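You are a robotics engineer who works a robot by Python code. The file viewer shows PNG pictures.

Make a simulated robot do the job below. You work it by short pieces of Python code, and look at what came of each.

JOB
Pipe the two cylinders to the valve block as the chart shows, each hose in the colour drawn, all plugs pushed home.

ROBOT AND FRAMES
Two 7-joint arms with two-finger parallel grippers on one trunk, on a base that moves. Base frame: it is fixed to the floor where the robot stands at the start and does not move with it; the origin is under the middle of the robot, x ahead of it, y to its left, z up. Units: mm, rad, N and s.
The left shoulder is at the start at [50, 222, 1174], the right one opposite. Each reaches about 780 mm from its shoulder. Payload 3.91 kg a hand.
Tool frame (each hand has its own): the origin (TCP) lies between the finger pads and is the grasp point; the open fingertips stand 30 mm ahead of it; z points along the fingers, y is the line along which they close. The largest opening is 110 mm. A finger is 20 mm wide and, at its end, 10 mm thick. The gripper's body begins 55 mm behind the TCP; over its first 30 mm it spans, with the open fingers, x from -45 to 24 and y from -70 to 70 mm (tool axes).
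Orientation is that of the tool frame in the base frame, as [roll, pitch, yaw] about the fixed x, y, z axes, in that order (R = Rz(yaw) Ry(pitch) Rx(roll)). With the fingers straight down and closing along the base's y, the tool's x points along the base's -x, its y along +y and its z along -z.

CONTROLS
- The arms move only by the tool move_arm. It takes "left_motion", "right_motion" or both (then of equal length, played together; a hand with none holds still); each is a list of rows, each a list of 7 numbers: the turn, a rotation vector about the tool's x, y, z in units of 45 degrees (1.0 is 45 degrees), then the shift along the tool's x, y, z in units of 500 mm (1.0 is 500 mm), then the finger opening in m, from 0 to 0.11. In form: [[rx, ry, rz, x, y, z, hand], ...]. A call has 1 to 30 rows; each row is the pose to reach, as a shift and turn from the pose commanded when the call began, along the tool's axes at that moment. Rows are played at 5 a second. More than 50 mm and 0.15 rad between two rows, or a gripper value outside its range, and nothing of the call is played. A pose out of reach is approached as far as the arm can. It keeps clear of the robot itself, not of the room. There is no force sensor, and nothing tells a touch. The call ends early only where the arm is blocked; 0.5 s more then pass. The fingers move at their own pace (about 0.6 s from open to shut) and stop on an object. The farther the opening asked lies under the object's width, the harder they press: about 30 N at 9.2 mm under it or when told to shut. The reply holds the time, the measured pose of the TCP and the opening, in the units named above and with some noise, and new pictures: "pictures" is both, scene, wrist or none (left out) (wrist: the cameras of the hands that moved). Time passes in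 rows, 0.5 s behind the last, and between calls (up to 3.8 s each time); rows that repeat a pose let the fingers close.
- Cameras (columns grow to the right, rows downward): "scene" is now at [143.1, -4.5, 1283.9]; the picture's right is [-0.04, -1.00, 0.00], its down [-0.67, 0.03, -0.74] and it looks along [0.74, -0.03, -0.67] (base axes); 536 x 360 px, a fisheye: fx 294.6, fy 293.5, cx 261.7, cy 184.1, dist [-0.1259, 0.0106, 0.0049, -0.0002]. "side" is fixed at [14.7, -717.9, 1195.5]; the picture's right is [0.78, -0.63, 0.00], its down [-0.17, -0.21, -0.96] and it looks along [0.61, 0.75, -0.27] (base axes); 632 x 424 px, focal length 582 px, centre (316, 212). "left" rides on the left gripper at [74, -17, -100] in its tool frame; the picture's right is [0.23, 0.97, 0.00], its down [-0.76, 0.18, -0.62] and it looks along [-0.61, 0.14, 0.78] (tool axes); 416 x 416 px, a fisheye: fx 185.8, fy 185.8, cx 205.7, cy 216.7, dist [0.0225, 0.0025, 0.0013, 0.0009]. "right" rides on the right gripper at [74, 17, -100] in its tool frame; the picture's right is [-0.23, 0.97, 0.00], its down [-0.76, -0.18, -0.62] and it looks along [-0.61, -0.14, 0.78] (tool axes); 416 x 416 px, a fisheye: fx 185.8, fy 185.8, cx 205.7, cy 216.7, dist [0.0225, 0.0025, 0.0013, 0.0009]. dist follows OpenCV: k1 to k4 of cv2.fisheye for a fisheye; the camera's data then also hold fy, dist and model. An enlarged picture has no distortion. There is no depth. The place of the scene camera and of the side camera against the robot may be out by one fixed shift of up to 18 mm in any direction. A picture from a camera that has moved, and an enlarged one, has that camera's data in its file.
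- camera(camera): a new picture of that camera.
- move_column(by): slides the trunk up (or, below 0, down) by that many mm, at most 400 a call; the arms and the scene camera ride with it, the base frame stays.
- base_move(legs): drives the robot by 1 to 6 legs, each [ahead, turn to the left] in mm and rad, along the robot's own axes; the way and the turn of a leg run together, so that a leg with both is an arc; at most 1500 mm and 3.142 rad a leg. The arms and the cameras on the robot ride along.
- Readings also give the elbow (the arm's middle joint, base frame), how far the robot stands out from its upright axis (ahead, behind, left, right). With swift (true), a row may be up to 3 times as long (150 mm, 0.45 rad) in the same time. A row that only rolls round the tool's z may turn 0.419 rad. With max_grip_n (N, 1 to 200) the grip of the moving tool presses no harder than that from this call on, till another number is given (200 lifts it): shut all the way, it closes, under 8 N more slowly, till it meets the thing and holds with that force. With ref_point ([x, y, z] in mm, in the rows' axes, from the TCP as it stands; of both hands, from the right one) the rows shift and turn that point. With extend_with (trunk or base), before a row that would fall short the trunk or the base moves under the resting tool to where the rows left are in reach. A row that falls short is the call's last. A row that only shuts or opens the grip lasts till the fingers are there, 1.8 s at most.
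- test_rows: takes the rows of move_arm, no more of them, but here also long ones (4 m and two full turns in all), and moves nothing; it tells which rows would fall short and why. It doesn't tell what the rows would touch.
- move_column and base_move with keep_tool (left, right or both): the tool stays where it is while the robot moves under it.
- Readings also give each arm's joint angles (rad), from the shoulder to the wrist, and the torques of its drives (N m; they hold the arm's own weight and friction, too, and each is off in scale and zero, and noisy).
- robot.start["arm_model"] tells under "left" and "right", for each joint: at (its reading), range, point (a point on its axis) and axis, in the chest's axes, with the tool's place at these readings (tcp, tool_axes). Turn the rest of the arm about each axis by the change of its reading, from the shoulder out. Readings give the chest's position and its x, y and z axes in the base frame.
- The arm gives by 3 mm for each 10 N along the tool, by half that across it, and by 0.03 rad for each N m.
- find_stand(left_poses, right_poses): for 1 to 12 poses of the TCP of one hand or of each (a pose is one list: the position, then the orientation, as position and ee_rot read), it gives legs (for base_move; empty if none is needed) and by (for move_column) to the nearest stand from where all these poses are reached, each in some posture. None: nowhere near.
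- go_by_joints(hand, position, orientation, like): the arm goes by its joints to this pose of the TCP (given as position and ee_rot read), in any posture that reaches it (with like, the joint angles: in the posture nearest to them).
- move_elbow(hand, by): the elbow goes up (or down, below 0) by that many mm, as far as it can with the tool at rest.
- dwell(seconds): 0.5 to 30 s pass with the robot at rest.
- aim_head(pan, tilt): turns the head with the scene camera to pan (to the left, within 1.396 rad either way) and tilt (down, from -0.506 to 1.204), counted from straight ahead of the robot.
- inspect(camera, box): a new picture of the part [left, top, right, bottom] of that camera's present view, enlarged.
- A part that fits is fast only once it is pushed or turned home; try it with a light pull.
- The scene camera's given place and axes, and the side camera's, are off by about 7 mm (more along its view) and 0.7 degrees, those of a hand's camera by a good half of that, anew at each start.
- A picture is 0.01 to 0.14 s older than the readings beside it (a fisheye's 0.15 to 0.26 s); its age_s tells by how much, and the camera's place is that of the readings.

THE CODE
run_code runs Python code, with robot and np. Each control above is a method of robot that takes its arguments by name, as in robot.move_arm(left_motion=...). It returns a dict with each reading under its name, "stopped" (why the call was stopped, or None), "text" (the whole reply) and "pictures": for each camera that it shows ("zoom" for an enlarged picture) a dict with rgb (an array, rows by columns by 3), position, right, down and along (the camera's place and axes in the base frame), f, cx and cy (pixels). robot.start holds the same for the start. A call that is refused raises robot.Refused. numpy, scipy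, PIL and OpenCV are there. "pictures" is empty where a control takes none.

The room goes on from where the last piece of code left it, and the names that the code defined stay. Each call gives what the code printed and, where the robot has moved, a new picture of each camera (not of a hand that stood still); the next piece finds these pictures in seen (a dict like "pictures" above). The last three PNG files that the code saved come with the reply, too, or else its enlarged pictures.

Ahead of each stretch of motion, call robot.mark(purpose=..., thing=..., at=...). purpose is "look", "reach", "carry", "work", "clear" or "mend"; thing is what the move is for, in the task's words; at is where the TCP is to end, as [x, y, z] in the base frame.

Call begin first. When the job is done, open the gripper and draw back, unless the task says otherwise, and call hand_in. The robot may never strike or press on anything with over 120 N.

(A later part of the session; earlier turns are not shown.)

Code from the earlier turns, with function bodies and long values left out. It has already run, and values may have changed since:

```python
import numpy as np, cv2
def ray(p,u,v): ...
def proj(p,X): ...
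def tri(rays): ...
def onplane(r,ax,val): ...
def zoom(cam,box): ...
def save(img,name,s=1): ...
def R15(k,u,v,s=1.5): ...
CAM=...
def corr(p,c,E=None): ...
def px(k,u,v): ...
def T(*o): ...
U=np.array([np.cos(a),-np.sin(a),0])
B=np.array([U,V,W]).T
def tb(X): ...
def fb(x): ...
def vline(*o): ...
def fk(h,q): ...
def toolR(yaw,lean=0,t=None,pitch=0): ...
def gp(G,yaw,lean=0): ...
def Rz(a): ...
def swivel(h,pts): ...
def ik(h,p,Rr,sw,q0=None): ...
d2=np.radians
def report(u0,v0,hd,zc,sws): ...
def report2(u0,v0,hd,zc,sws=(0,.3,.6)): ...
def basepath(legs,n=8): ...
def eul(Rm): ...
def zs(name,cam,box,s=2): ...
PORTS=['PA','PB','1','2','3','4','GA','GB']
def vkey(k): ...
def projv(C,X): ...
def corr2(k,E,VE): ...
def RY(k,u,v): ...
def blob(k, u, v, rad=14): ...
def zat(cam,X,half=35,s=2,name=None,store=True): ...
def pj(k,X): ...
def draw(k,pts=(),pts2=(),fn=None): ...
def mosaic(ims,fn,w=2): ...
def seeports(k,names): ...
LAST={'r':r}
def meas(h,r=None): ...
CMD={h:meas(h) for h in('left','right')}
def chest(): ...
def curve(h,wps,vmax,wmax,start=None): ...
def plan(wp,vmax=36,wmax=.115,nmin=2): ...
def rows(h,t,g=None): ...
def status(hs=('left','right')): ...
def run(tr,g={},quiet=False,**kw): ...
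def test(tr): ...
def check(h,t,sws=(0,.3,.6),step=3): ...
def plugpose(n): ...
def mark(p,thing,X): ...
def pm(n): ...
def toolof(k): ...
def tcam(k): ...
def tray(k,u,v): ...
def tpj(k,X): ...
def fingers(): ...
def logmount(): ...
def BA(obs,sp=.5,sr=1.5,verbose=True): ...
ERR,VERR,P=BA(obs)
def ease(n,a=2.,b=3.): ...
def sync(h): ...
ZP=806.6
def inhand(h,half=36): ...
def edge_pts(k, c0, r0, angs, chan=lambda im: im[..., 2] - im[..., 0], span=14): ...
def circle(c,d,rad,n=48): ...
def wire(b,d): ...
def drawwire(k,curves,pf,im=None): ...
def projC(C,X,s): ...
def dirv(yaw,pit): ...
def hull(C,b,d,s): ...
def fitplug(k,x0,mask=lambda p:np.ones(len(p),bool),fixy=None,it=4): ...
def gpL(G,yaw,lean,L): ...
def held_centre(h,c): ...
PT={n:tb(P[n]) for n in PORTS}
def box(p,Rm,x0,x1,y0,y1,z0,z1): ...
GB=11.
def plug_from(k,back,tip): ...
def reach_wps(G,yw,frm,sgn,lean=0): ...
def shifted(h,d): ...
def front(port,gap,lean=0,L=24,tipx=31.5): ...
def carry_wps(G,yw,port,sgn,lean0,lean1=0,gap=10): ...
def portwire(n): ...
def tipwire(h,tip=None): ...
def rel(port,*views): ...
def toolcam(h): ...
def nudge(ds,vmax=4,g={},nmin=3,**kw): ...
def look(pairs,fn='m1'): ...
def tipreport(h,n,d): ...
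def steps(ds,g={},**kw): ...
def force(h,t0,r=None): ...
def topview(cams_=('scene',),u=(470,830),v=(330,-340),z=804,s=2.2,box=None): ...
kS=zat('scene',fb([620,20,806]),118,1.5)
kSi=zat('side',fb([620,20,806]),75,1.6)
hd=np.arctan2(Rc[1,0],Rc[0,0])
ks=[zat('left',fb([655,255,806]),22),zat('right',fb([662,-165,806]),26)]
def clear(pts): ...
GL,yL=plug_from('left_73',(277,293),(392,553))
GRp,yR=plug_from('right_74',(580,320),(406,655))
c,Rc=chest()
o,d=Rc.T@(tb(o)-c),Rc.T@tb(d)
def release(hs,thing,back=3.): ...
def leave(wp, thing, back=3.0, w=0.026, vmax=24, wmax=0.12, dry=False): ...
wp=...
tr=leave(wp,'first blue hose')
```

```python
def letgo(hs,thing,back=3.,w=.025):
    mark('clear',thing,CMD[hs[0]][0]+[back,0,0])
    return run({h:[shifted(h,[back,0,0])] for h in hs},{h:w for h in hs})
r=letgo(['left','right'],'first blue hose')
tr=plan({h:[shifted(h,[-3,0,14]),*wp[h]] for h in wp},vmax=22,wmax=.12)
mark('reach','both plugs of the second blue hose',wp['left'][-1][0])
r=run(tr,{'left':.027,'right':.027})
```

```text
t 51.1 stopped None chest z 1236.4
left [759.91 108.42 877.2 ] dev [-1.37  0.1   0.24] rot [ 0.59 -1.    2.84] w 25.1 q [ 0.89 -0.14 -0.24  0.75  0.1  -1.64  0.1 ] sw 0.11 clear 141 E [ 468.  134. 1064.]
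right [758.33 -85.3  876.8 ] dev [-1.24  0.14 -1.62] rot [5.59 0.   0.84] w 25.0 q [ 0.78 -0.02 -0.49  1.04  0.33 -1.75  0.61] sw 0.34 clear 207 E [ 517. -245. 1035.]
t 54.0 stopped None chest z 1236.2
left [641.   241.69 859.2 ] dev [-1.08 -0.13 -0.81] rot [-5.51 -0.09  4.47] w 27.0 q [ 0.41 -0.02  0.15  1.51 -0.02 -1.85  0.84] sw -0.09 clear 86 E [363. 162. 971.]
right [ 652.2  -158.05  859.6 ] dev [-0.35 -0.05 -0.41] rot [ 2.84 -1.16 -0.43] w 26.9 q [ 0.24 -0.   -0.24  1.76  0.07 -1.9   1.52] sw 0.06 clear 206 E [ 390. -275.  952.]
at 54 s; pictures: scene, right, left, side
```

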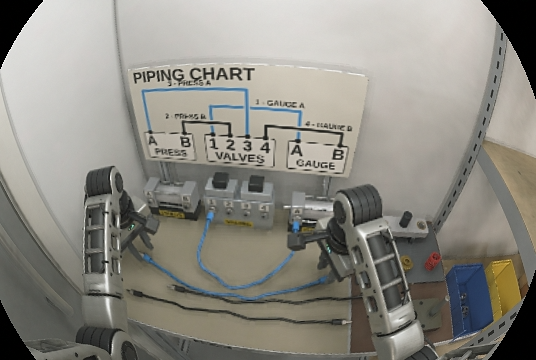

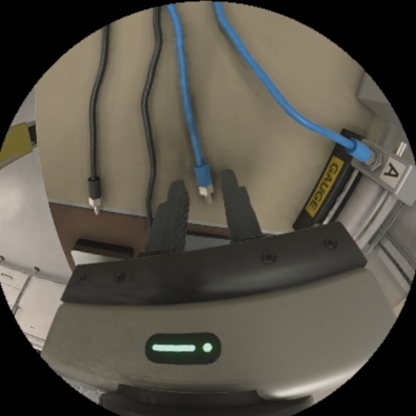

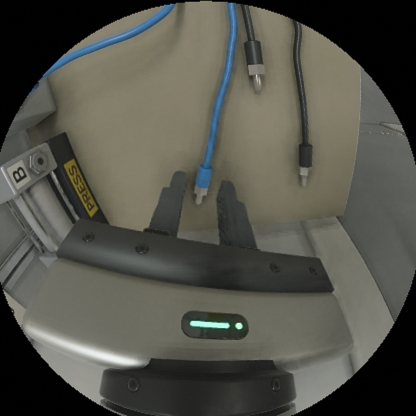

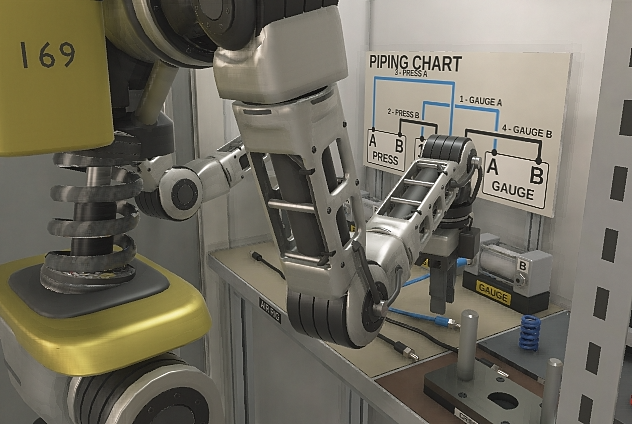

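```python
mark('reach','both plugs of the second blue hose',CMD['left'][0])
r=robot.base_move(legs=[[55,0]],keep_tool='both');LAST['r']=r;print(r['text'].split('time:')[0],r['robot x, y, heading']);status()
print([toolcam(h)[0]-CMD[h][0] for h in CMD])
ks=[zat('left',fb(GL+[4,10,0]),28),zat('right',fb(GRp+[4,-10,0]),28),zat('right',P['GA']-8*U,18),zat('scene',P['1']-8*U,12,1.55)]
mosaic([draw(k,[pj(k,P[n]) for n in PORTS],fn='') for k in ks],'m1');print(ks)
```

```text
[259.5, -113.4, 0.049]
t 55.9 stopped None chest z 1236.7
left [640.89 241.77 859.6 ] dev [-1.19 -0.04 -0.41] rot [-6.02  1.23  4.47] w 27.0 q [ 0.24 -0.04  0.16  1.75 -0.01 -1.92  0.83] sw -0.08 clear 85 E [375. 157. 951.]
right [ 651.81 -158.2   859.6 ] dev [-0.73 -0.2  -0.41] rot [ 2.84 -1.16  1.57] w 26.9 q [ 0.07  0.03 -0.27  1.97  0.05 -1.94  1.56] sw 0.05 clear 200 E [ 398. -284.  943.]
[array([ 3.1 ,  1.21, -0.11]), array([ 0.32,  0.45, -1.16])]
['left_75', 'right_76', 'right_77', 'scene_78']
at 56 s; pictures: scene, side, m1.png
```

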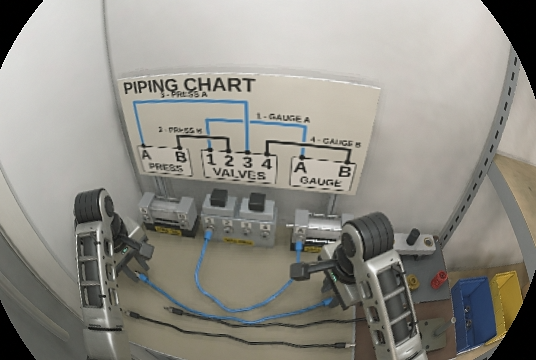

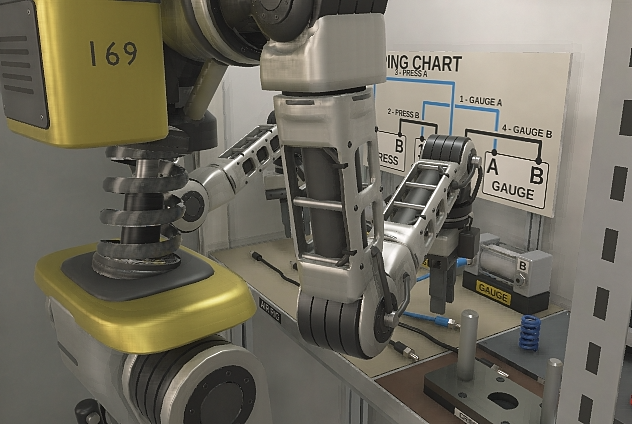

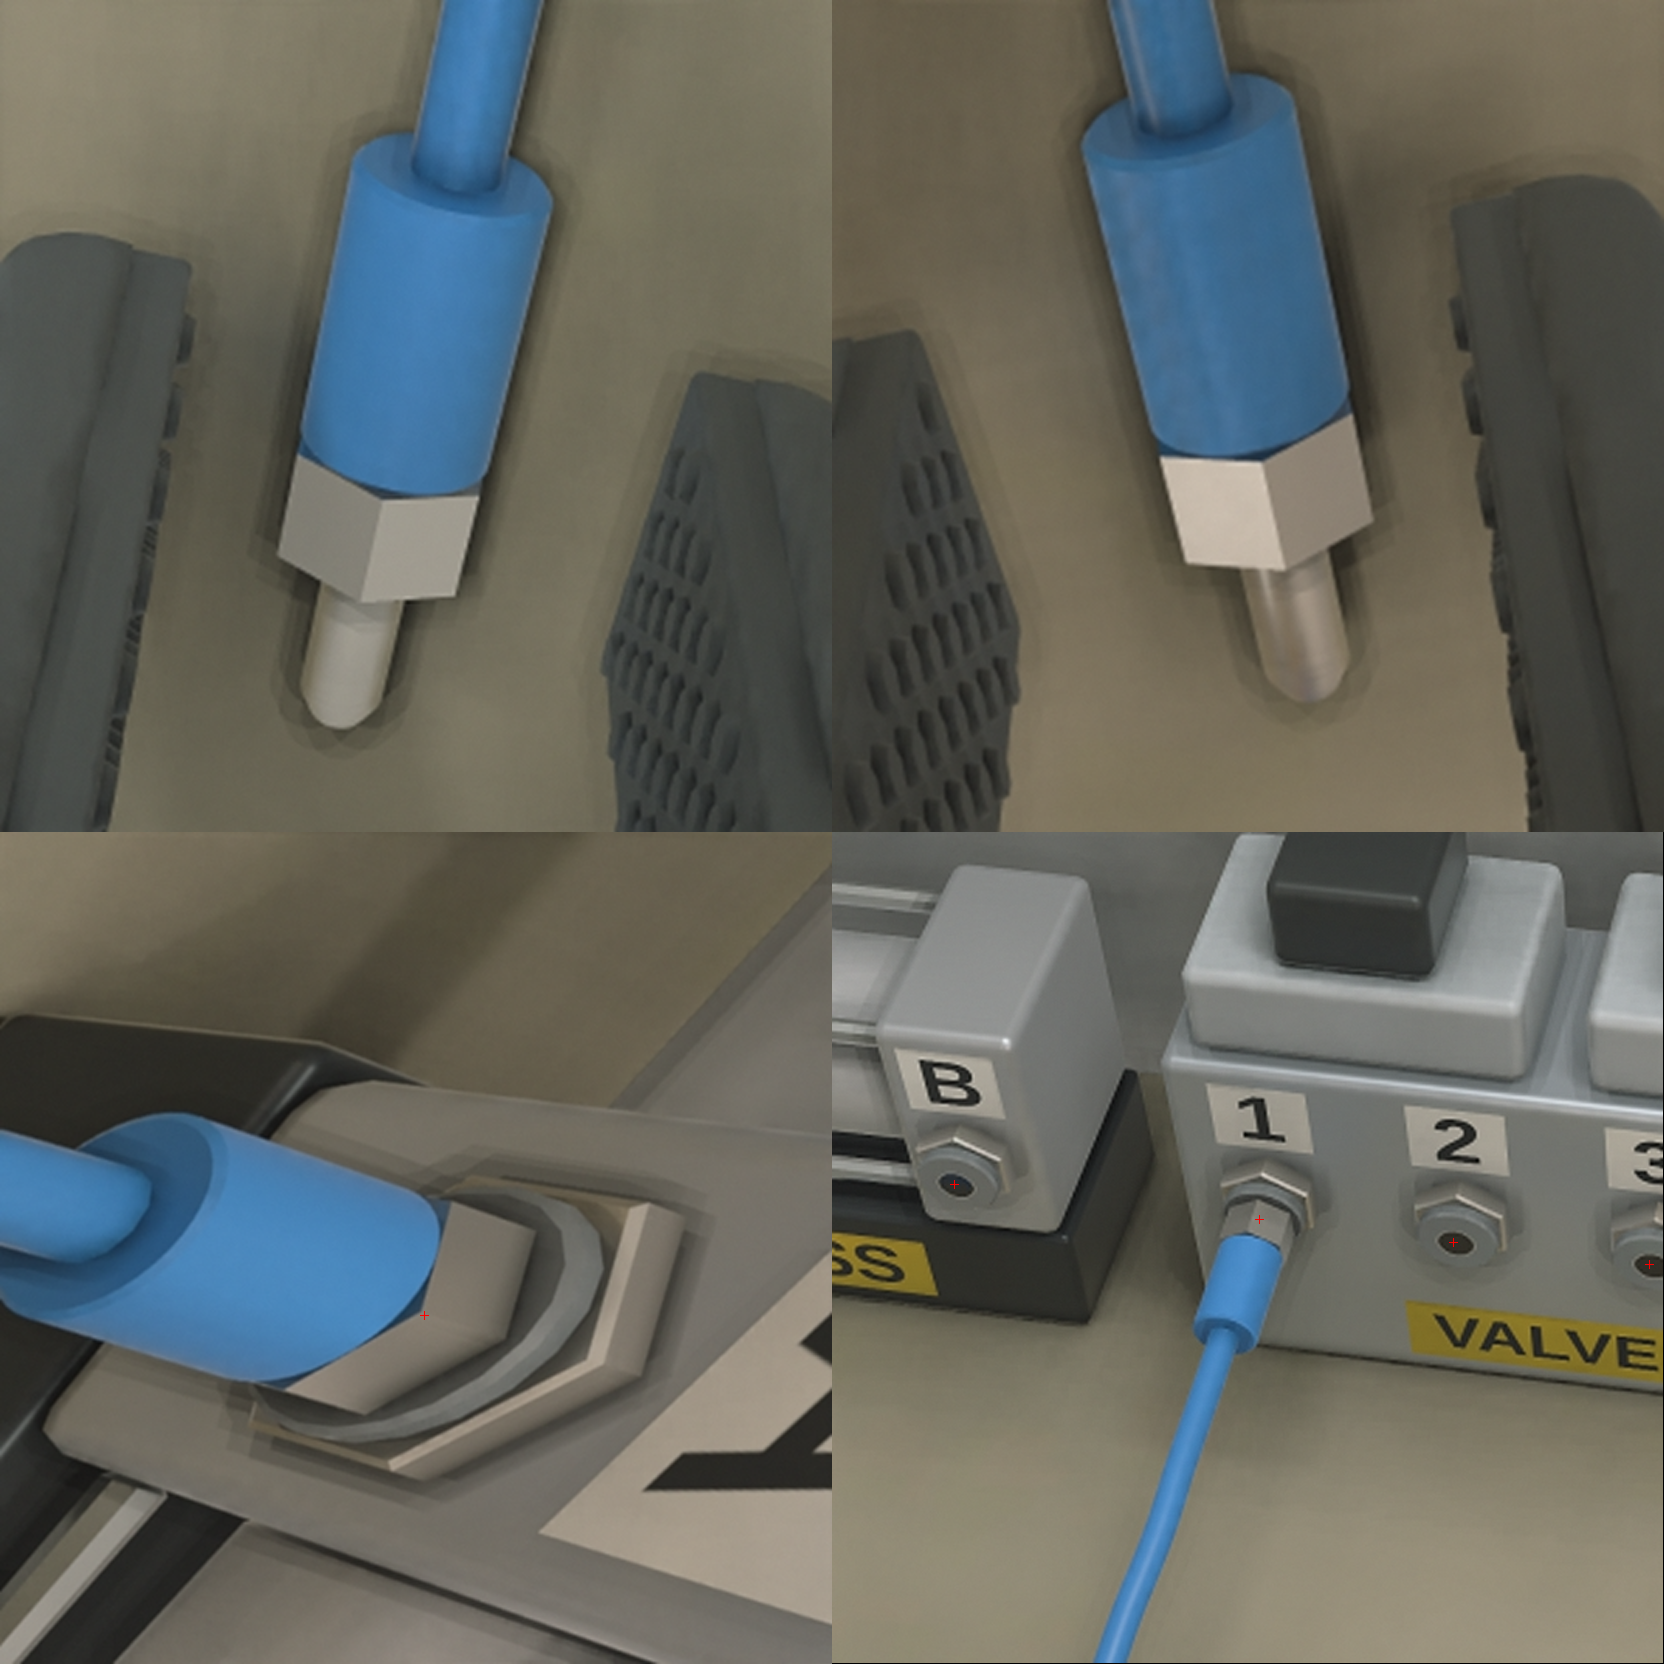

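```python
def plug_rel(k,back,tip,zp=ZP):
    h=CAM[k];p,Rm=CMD[h]
    f=lambda uv:onplane((p+Rm@tray(k,*uv)[0],Rm@tray(k,*uv)[1]),2,zp)
    b,t=f(back),f(tip);d=(t-b)/np.linalg.norm(t-b);G=(b+t)/2+(GB-20.8)*d;yw=np.arctan2(d[1],d[0]);print(h,'G',G,'yaw',np.degrees(yw).round(1),'len',np.linalg.norm(t-b).round(1));return G,yw
GL,yL=plug_rel('left_75',(452,176),(341,712));GRp,yR=plug_rel('right_76',(357,121),(476,686))
def descend(gs,thing):
    wp={h:[gp(G+[0,0,8],yw,0),gpL(G,yw,0,22.0)] for h,(G,yw) in gs.items()};h0=next(iter(wp))
    mark('reach',thing,wp[h0][-1][0]);return run(plan(wp,vmax=12,wmax=.06))
def shut(hs):
    return run({h:[CMD[h]] for h in hs},{h:0. for h in hs})
r=descend({'left':(GL,yL),'right':(GRp,yR)},'both plugs of the second blue hose')
ks=[inhand('left',42),inhand('right',42)]
mosaic([draw(k,[],[tpj(k,[x,0,23.5]) for x in(-31,11)],'') for k in ks],'m1')
```

```text
left G [646.7  243.06 806.6 ] yaw 67.8 len 41.6
right G [ 657.48 -159.08  806.6 ] yaw -65.6 len 41.6
t 57.1 stopped None chest z 1236.8
left [646.46 243.18 830.5 ] dev [-0.24  0.12  1.9 ] rot [-4.86  1.32  7.49] w 27.3 q [ 0.27 -0.04  0.14  1.61 -0.07 -1.87  0.87] sw -0.08 clear 90 E [378. 154. 953.]
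right [ 658.15 -158.11  830.  ] dev [0.67 0.98 1.4 ] rot [ 4.22 -2.02  5.4 ] w 26.9 q [ 0.1   0.01 -0.26  1.82  0.04 -1.91  1.58] sw 0.04 clear 203 E [ 408. -277.  942.]
at 57 s; pictures: scene, right, left, side, m1.png
```

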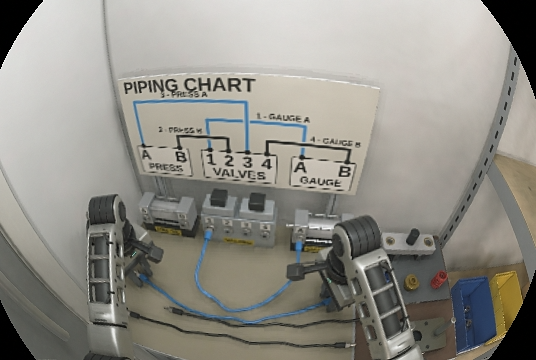

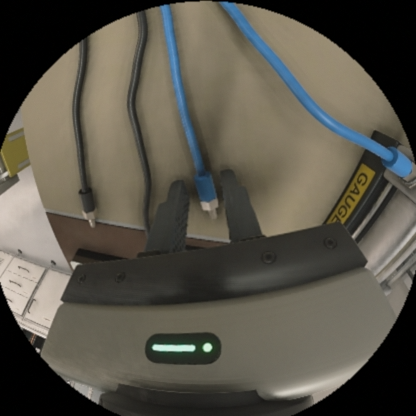

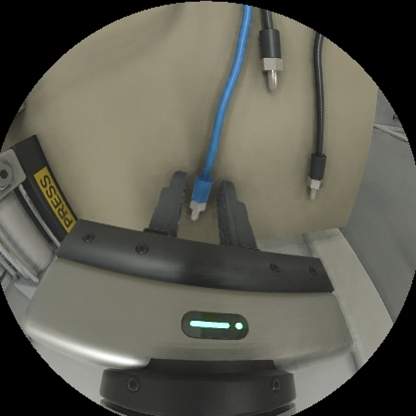

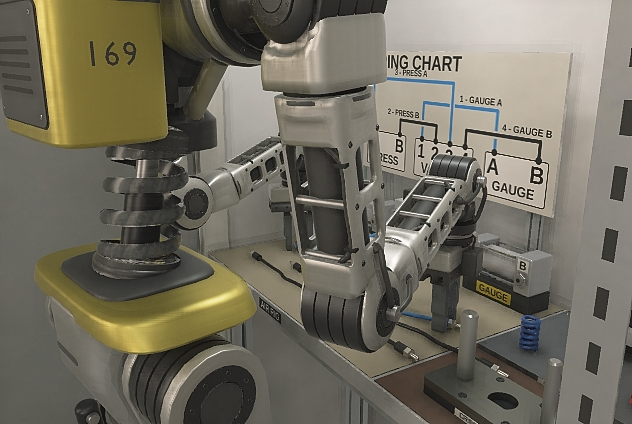

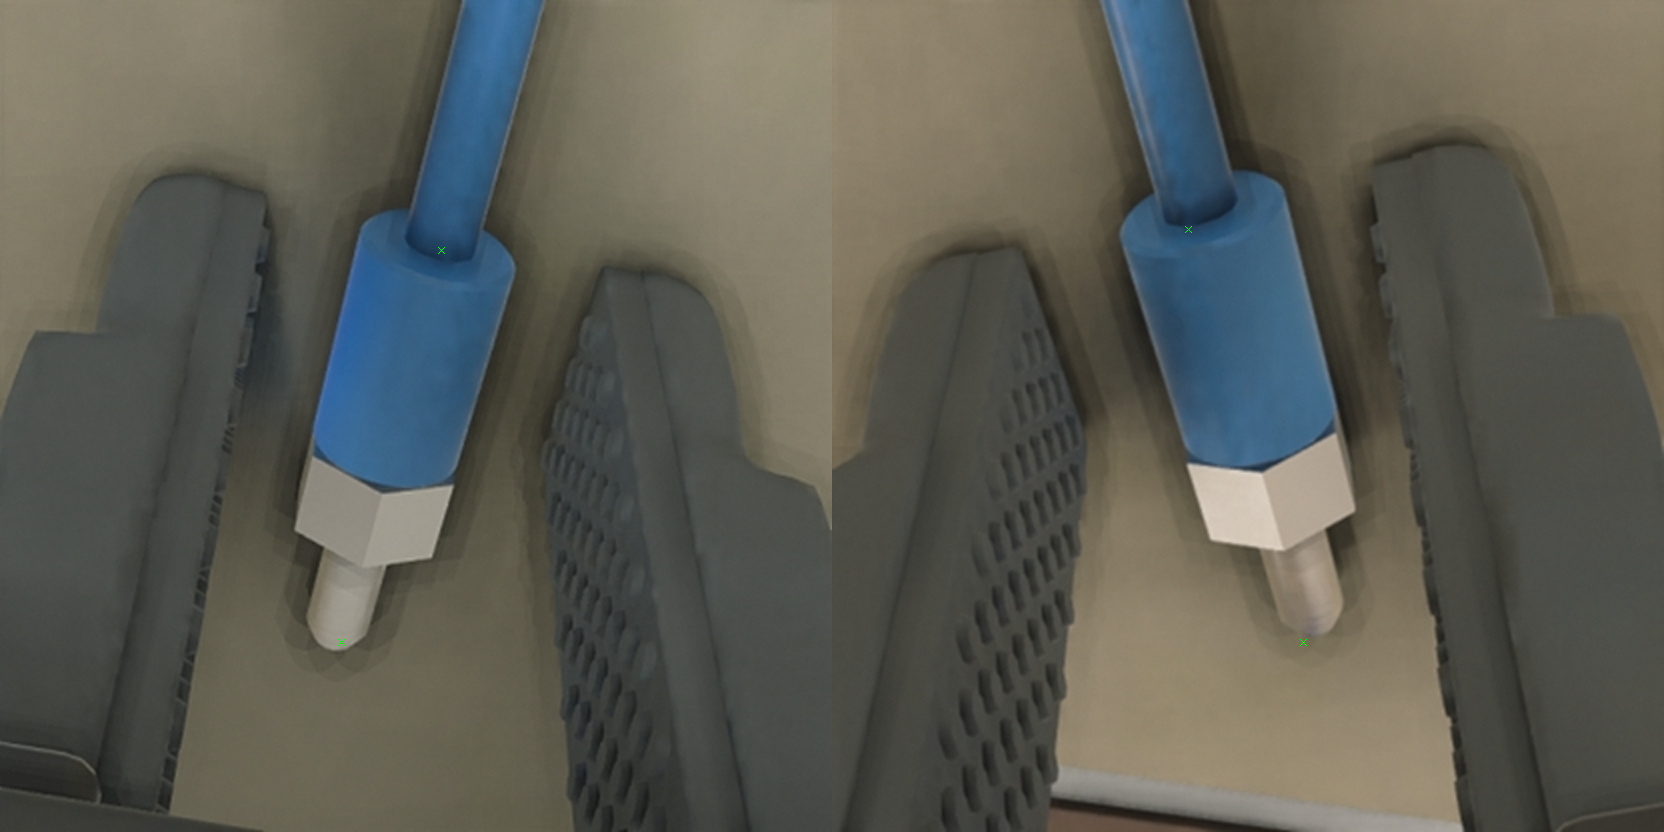

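```python
r=shut(['left','right'])
def gq(G,yaw,lean=0,pitch=0,L=23.):
    Rm=toolR(d2(yaw),d2(lean),0.,d2(pitch));return np.array(G,float)-L*Rm[:,2],Rm
def front(port,gap,lean=0,L=22.3,tipx=30.7): return gpL(PT[port]+[-gap-tipx,0,0],0,d2(lean),L)
wp={'left':[gq(GL+[1,-1,14],67,-3),gq([660,238,852],58,-8,-2),gq([692,250,872],36,0,-7),gq([720,270,861],10,9,-2),front('PA',7,12)],
'right':[gq(GRp+[1,1,14],-65,3),gq([668,-140,860],-58,12,-4),gq([692,-75,882],-38,10,-11),gq([716,5,870],-11,3,-5),front('3',7,0)]}
tr=plan(wp,vmax=22,wmax=.105);check('left',tr['left'],(0,.3),2);check('right',tr['right'],(0,.3),2);test(tr)
```

```text
t 57.7 stopped None chest z 1236.7
left [646.67 243.11 830.4 ] dev [-0.03  0.04  1.8 ] rot [-2.19  2.6   7.49] w 12.8 q [ 0.27 -0.04  0.14  1.61 -0.07 -1.87  0.88] sw -0.08 clear 91 E [382. 158. 956.]
right [ 656.84 -160.49  830.7 ] dev [-0.64 -1.41  2.1 ] rot [ 2.82 -3.76  5.4 ] w 12.8 q [ 0.1   0.01 -0.26  1.82  0.04 -1.91  1.58] sw 0.04 clear 202 E [ 404. -275.  942.]
left sw 0  0.12/88 0.09/88 0.07/94 0.08/97 0.09/98 0.12/99 0.18/102 0.20/103
left sw 0.3  0.16/41 0.14/37 0.10/39 0.09/41 0.10/42 0.11/49 0.17/60 0.18/63
right sw 0  0.10/203 0.12/203 0.10/203 0.11/203 0.12/203 0.14/203 0.08/203 0.07/203
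right sw 0.3  0.13/151 0.14/154 0.10/180 0.11/199 0.13/203 0.16/203 0.22/203 0.19/203
16 rows: every row is in reach
at 58 s; pictures: scene, right, left, side
```

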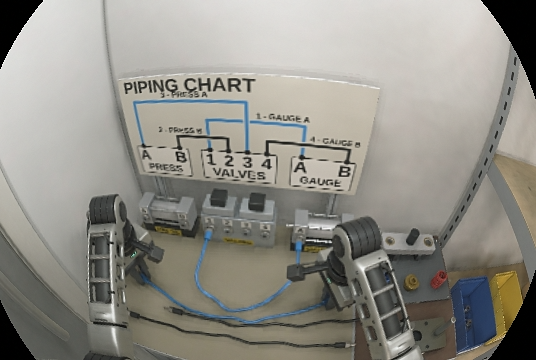

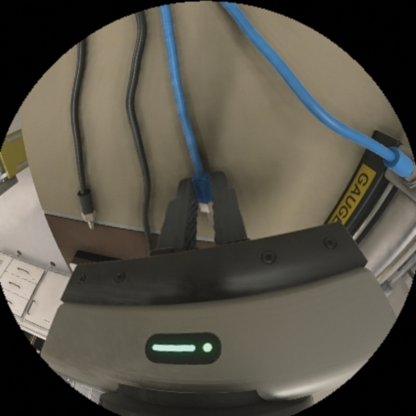

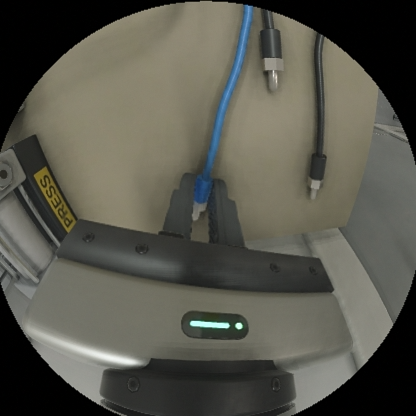

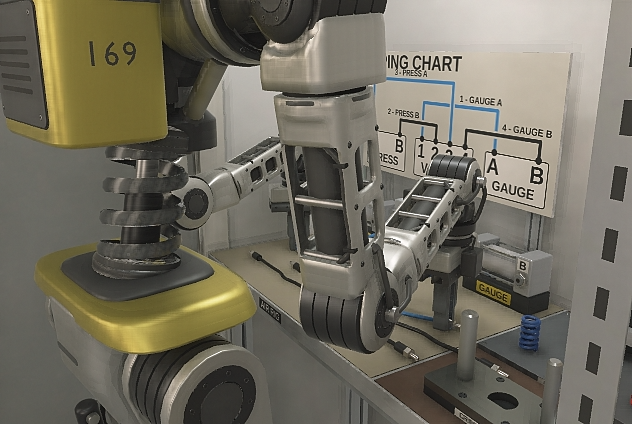

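```python
mark('carry','second blue hose to PRESS A and valve port 3',wp['left'][-1][0])
r=run(tr)
for h in CMD: print(h,toolcam(h)[0]-CMD[h][0])
ks=look([('left','PA'),('right','PA'),('right','3'),('left','3')])
```

```text
t 61.3 stopped None chest z 1236.5
left [741.81 271.13 877.1 ] dev [ 0.13  0.36 -0.34] rot [-6.85 -0.01  3.84] w 12.7 q [ 0.63  0.2  -0.28  1.25  0.12 -1.82 -0.02] sw 0.34 clear 57 E [ 457.  235. 1010.]
right [739.72  30.28 878.7 ] dev [-1.38  0.33  0.81] rot [6.59 2.   0.83] w 12.8 q [ 0.72 -0.21 -0.62  1.07  0.27 -1.77  0.84] sw 0.27 clear 203 E [ 544. -181. 1031.]
left [ 1.2   1.06 -0.07]
right [-0.2   0.88 -0.37]
left_81 PA [393.58 499.8 ]
right_82 PA [618.87 478.65]
right_83 3 [437.96 498.26]
left_84 3 [-1655.66   478.77]
at 61 s; pictures: scene, right, left, side, m1.png
```

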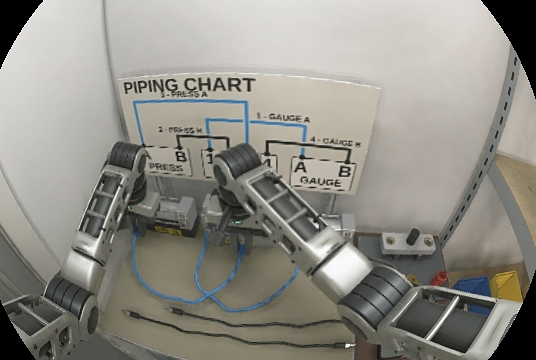

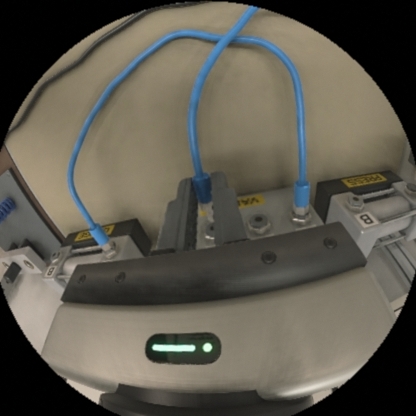

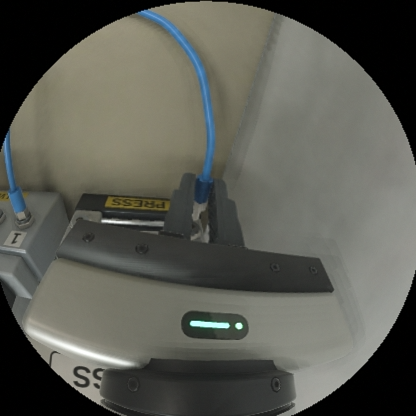

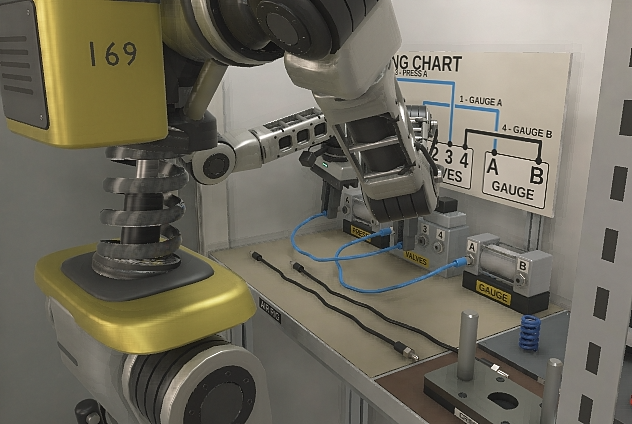

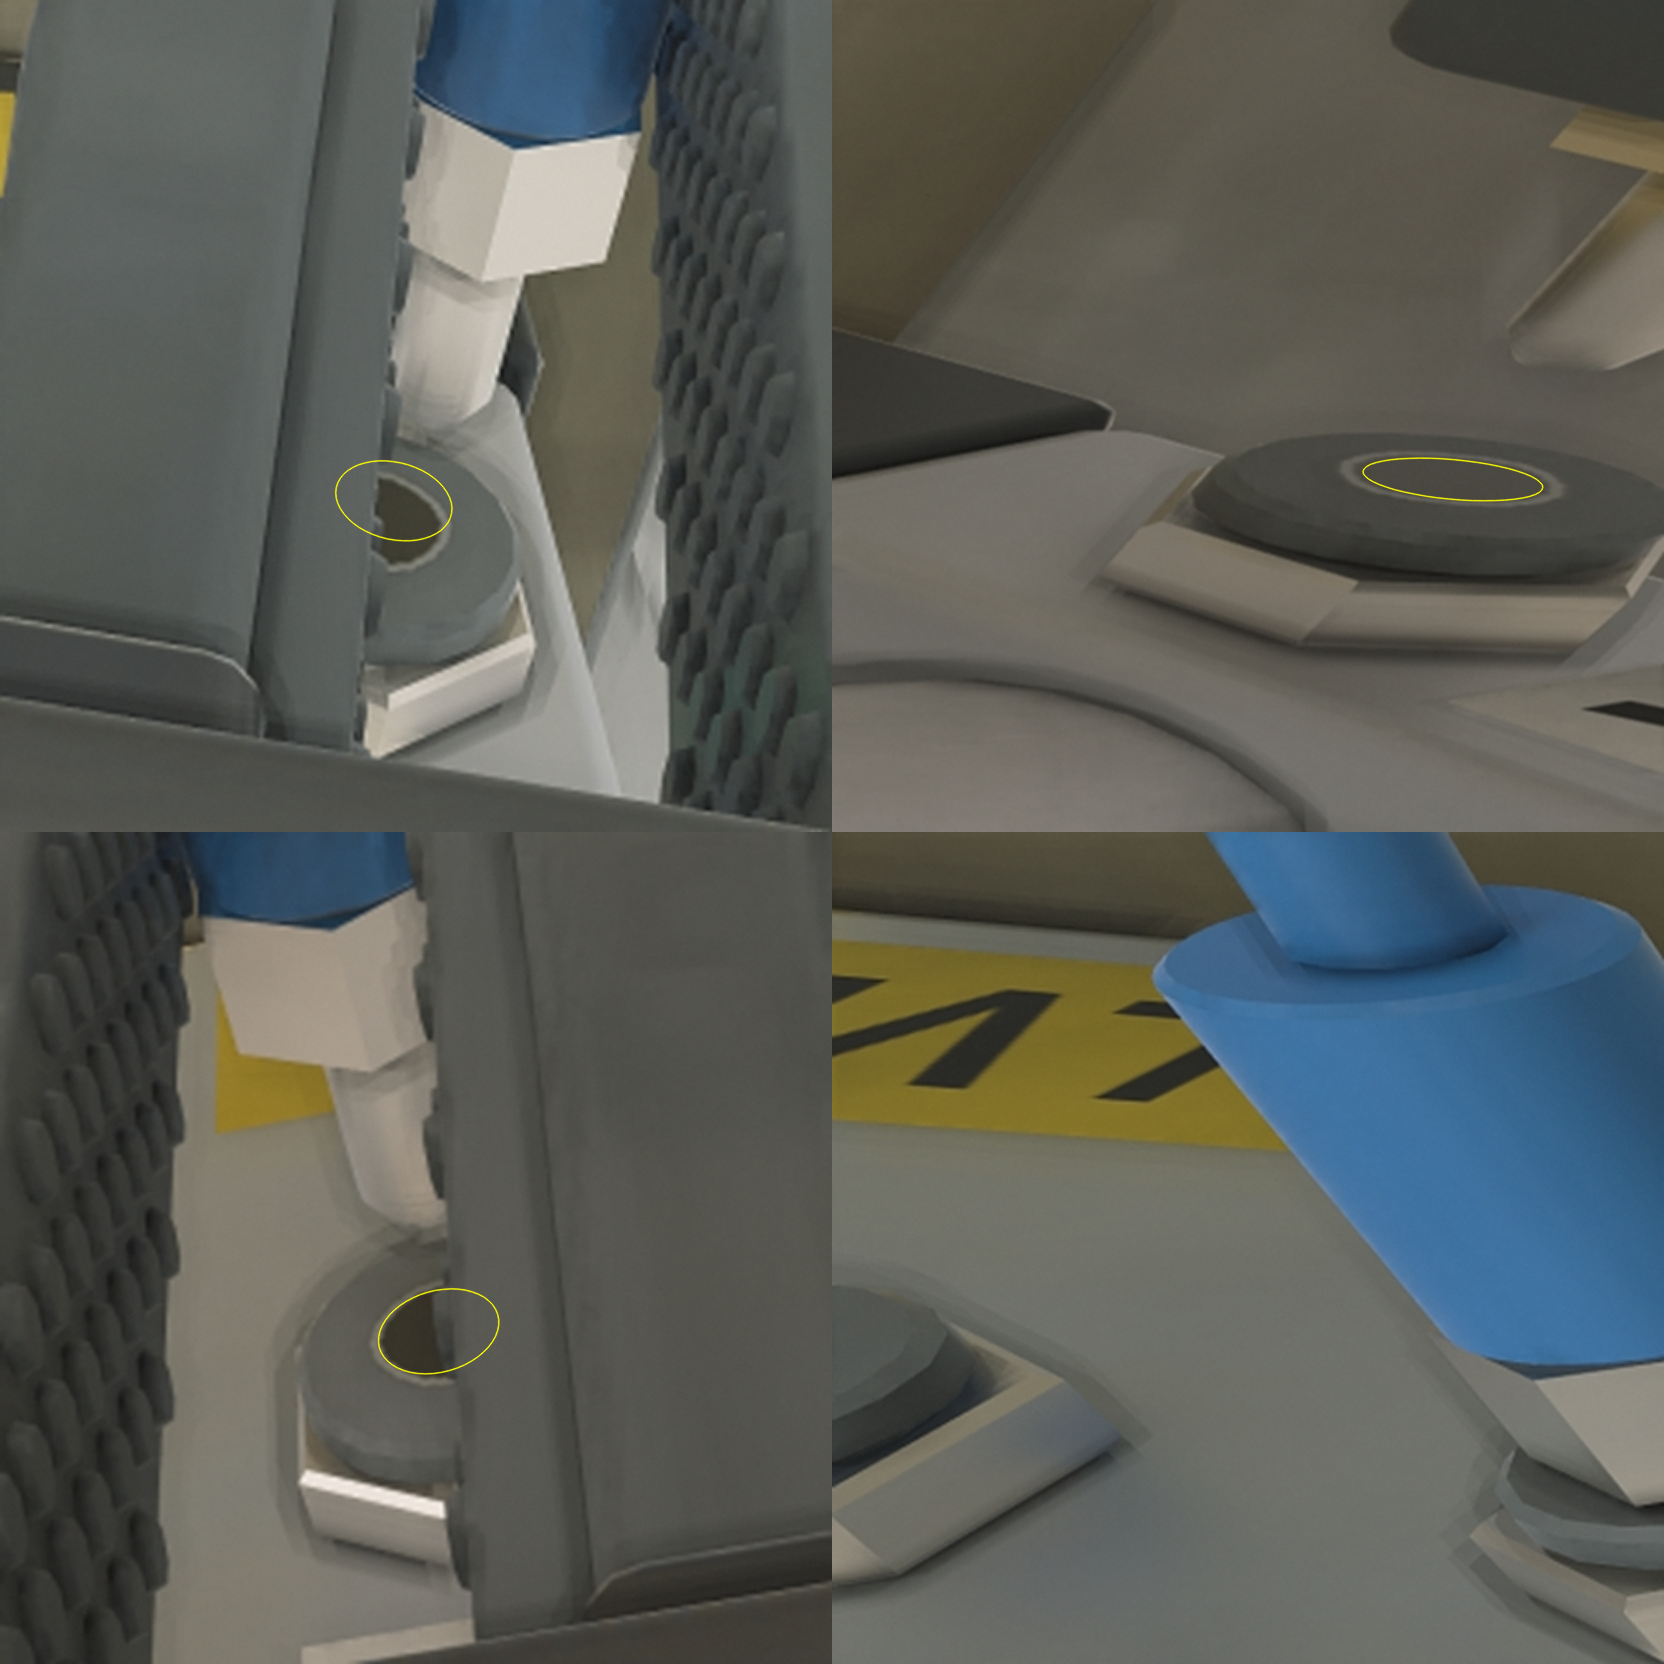

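```python
r=robot.move_elbow(hand='left',by=-10);LAST['r']=r;print(r['text'].split('time:')[0]);status()
ks=look([('left','PA'),('side','PA'),('right','3'),('side','3')])
```

```text
t 62.1 stopped None chest z 1236.9
left [741.92 271.04 877.4 ] dev [ 0.24  0.27 -0.04] rot [-7.85 -0.02  3.84] w 12.7 q [ 0.61  0.1  -0.13  1.25 -0.04 -1.82 -0.13] sw 0.17 clear 79 E [ 459.  212. 1008.]
right [739.51  30.35 878.8 ] dev [-1.59  0.41  0.91] rot [ 6.59  2.   -0.17] w 12.8 q [ 0.72 -0.21 -0.62  1.07  0.27 -1.77  0.84] sw 0.27 clear 203 E [ 546. -179. 1029.]
left_85 PA [394.67 494.15]
side_86 PA [462.91 276.16]
right_87 3 [435.87 499.9 ]
side_88 3 [461.97 258.86]
at 62 s; pictures: scene, side, m1.png
```

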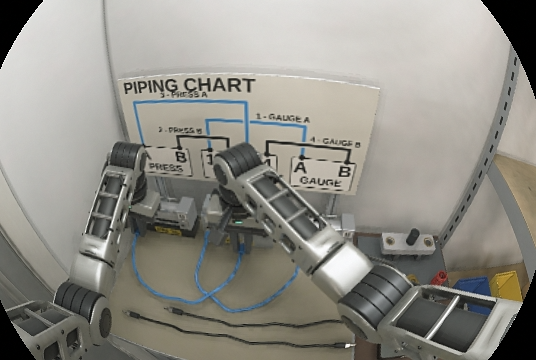

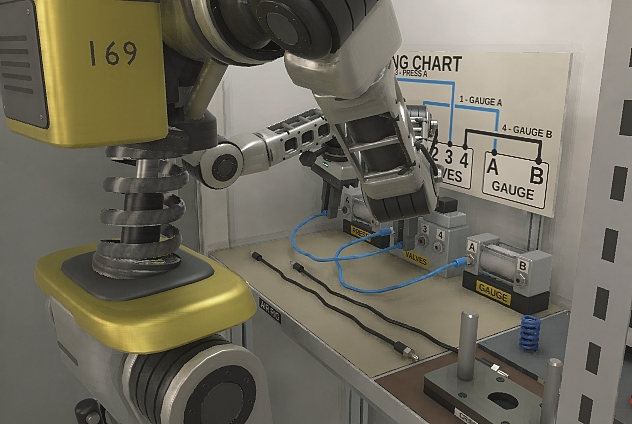

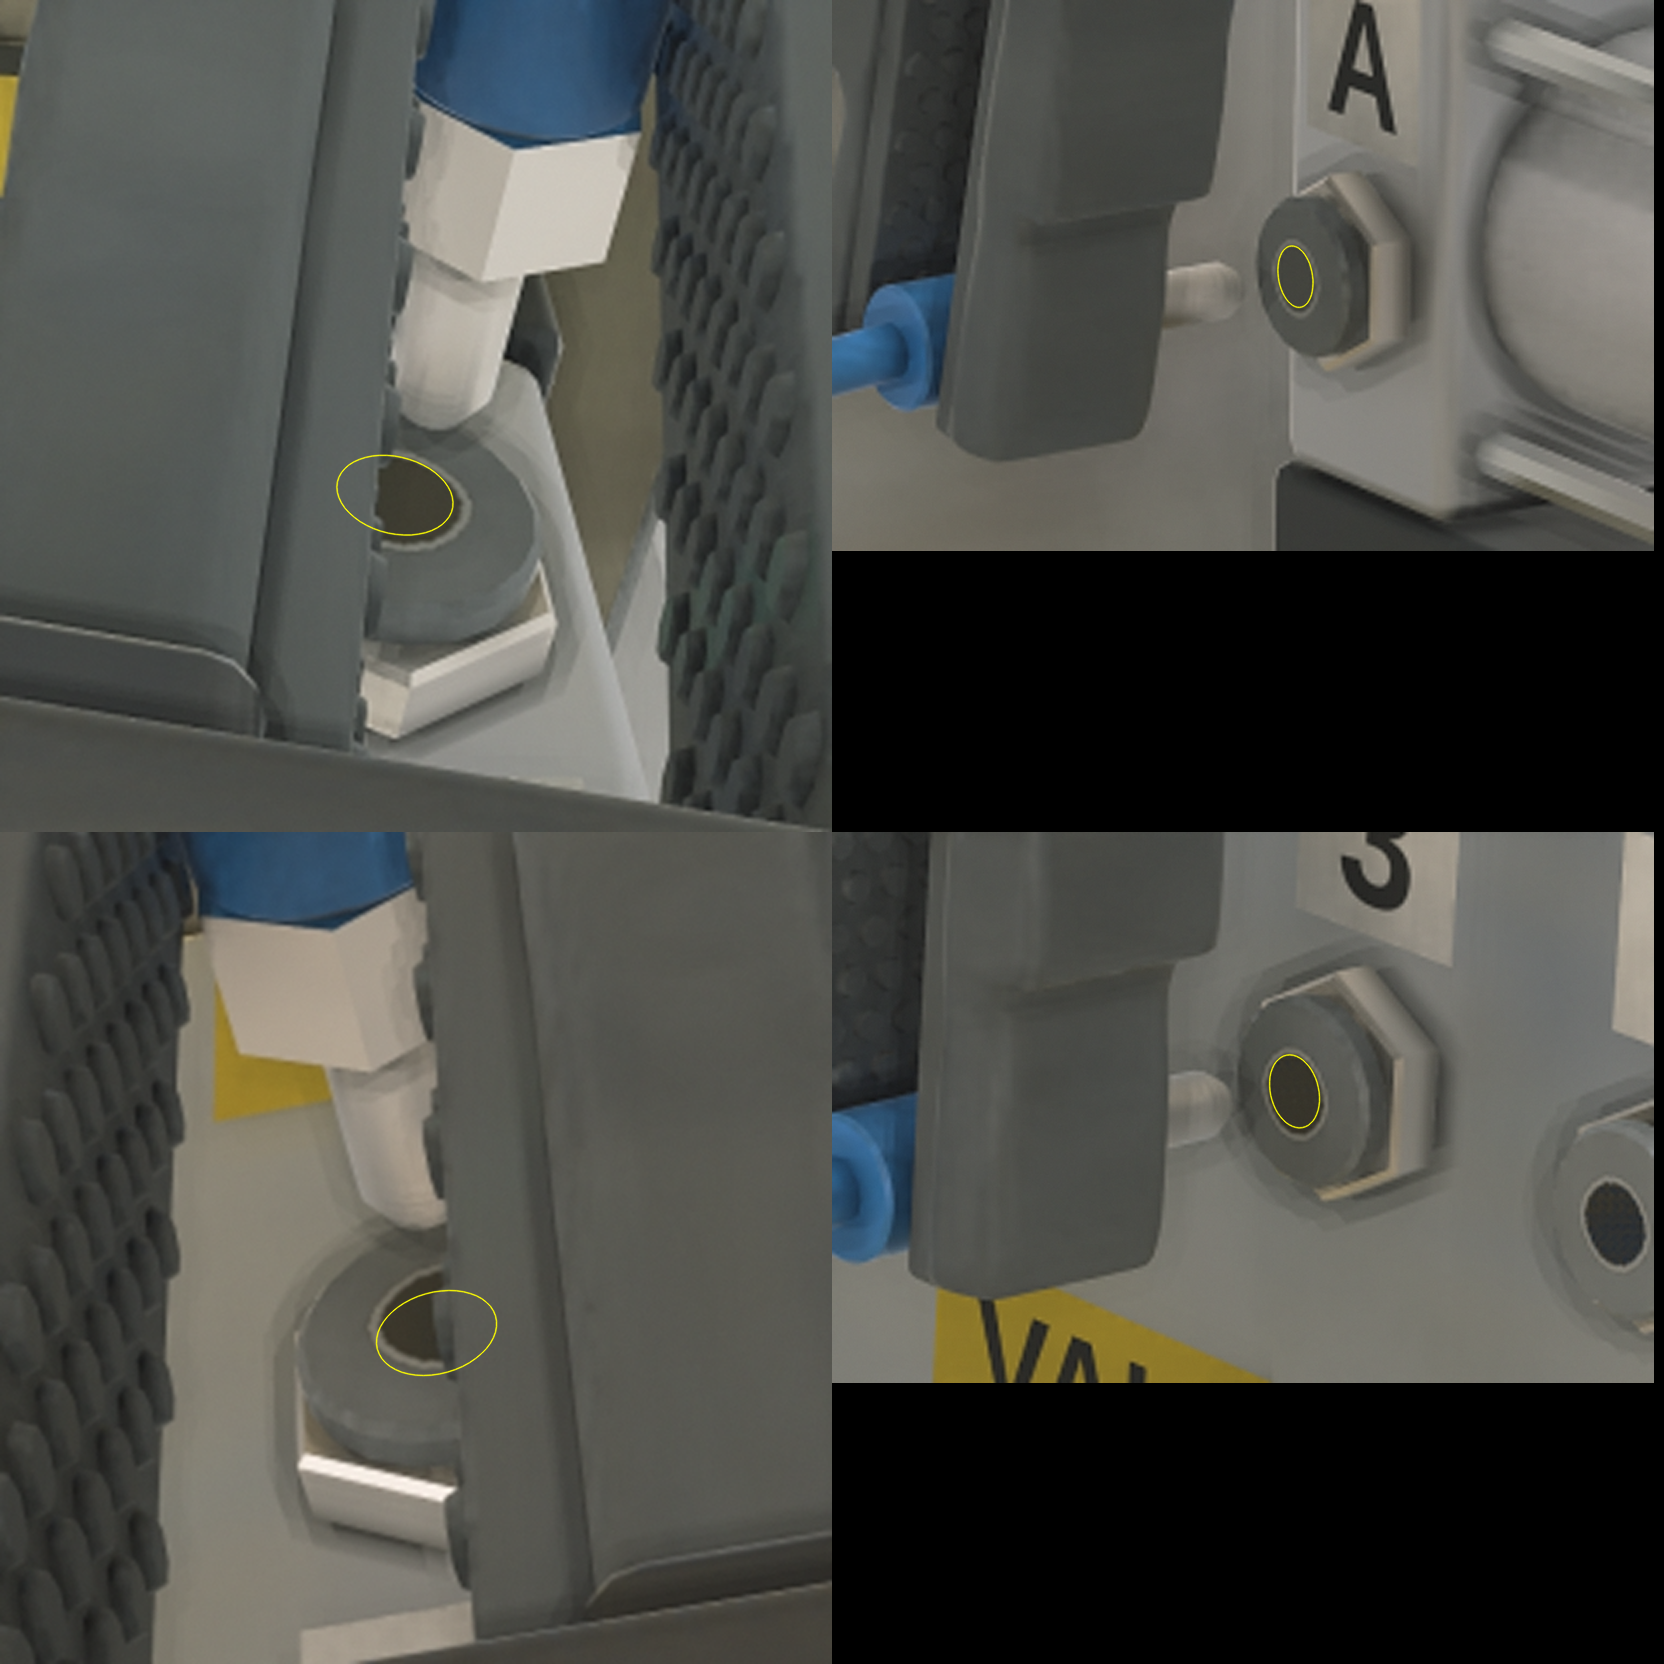

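```python
dL=rel('PA',(ks[0],(399,498),(439,408)),(ks[1],(464,278),(400,289)))
dR=rel('3',(ks[2],(440,486),(424,376)),(ks[3],(463,261),(386,272)))
tipreport('left','PA',dL);tipreport('right','3',dR)
def enter_rows(d,depth=4.):
    tot=-d[0]+depth;fr=[.12,.3,.52,.74,.92,1.];lat=[.6,1,1,1,1,1]
    return [[tot*f,-d[1]*l,-d[2]*l] for f,l in zip(fr,lat)]
assert max(abs(dL[1:]).max(),abs(dR[1:]).max())<2.5
mark('work','plugs of the second blue hose into PRESS A and valve port 3',CMD['left'][0]+[11,0,0])
r=steps({'left':enter_rows(dL),'right':enter_rows(dR)})
T0={h:r[h+'_joint torques'] for h in CMD};print(T0)
ks=look([('left','PA'),('side','PA'),('right','3'),('side','3')])
```

```text
PA tip - port [-6.84  1.07 -0.22] [0.41 0.41]
3 tip - port [-7.87  0.85  0.22] [0.15 0.15]
left cam dev [1.36 1.02 0.24] tip in tool (cam) [-29.53   0.09  22.73] (reading) [-30.64   0.8   22.62] (cmd) [-30.86   1.    22.74]
right cam dev [-0.37  1.06 -0.31] tip in tool (cam) [-30.26  -0.39  21.69] (reading) [-31.47   0.3   22.93] (cmd) [-29.83   0.85  22.08]
t 63.6 stopped None chest z 1236.9
left [751.16 270.5  877.1 ] dev [-1.36  0.79 -0.56] rot [-6.85  1.99  3.84] w 12.8 q [ 0.65  0.09 -0.14  1.19 -0.04 -1.8  -0.12] sw 0.17 clear 83 E [ 466.  206. 1014.]
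right [750.11  29.47 878.2 ] dev [-2.87  0.38  0.53] rot [ 6.59  4.   -0.18] w 12.8 q [ 0.75 -0.22 -0.61  1.01  0.28 -1.74  0.82] sw 0.28 clear 203 E [ 550. -175. 1036.]
{'left': [13.48, -0.19, 0.33, 5.9, -0.28, 0.89, -0.02], 'right': [13.42, -5.05, 1.64, 5.67, -0.08, 0.25, 0.0]}
left_89 PA [399.72 509.32]
side_90 PA [462.91 276.16]
right_91 3 [443.71 503.93]
side_92 3 [461.97 258.86]
at 64 s; pictures: scene, right, left, side, m1.png
```

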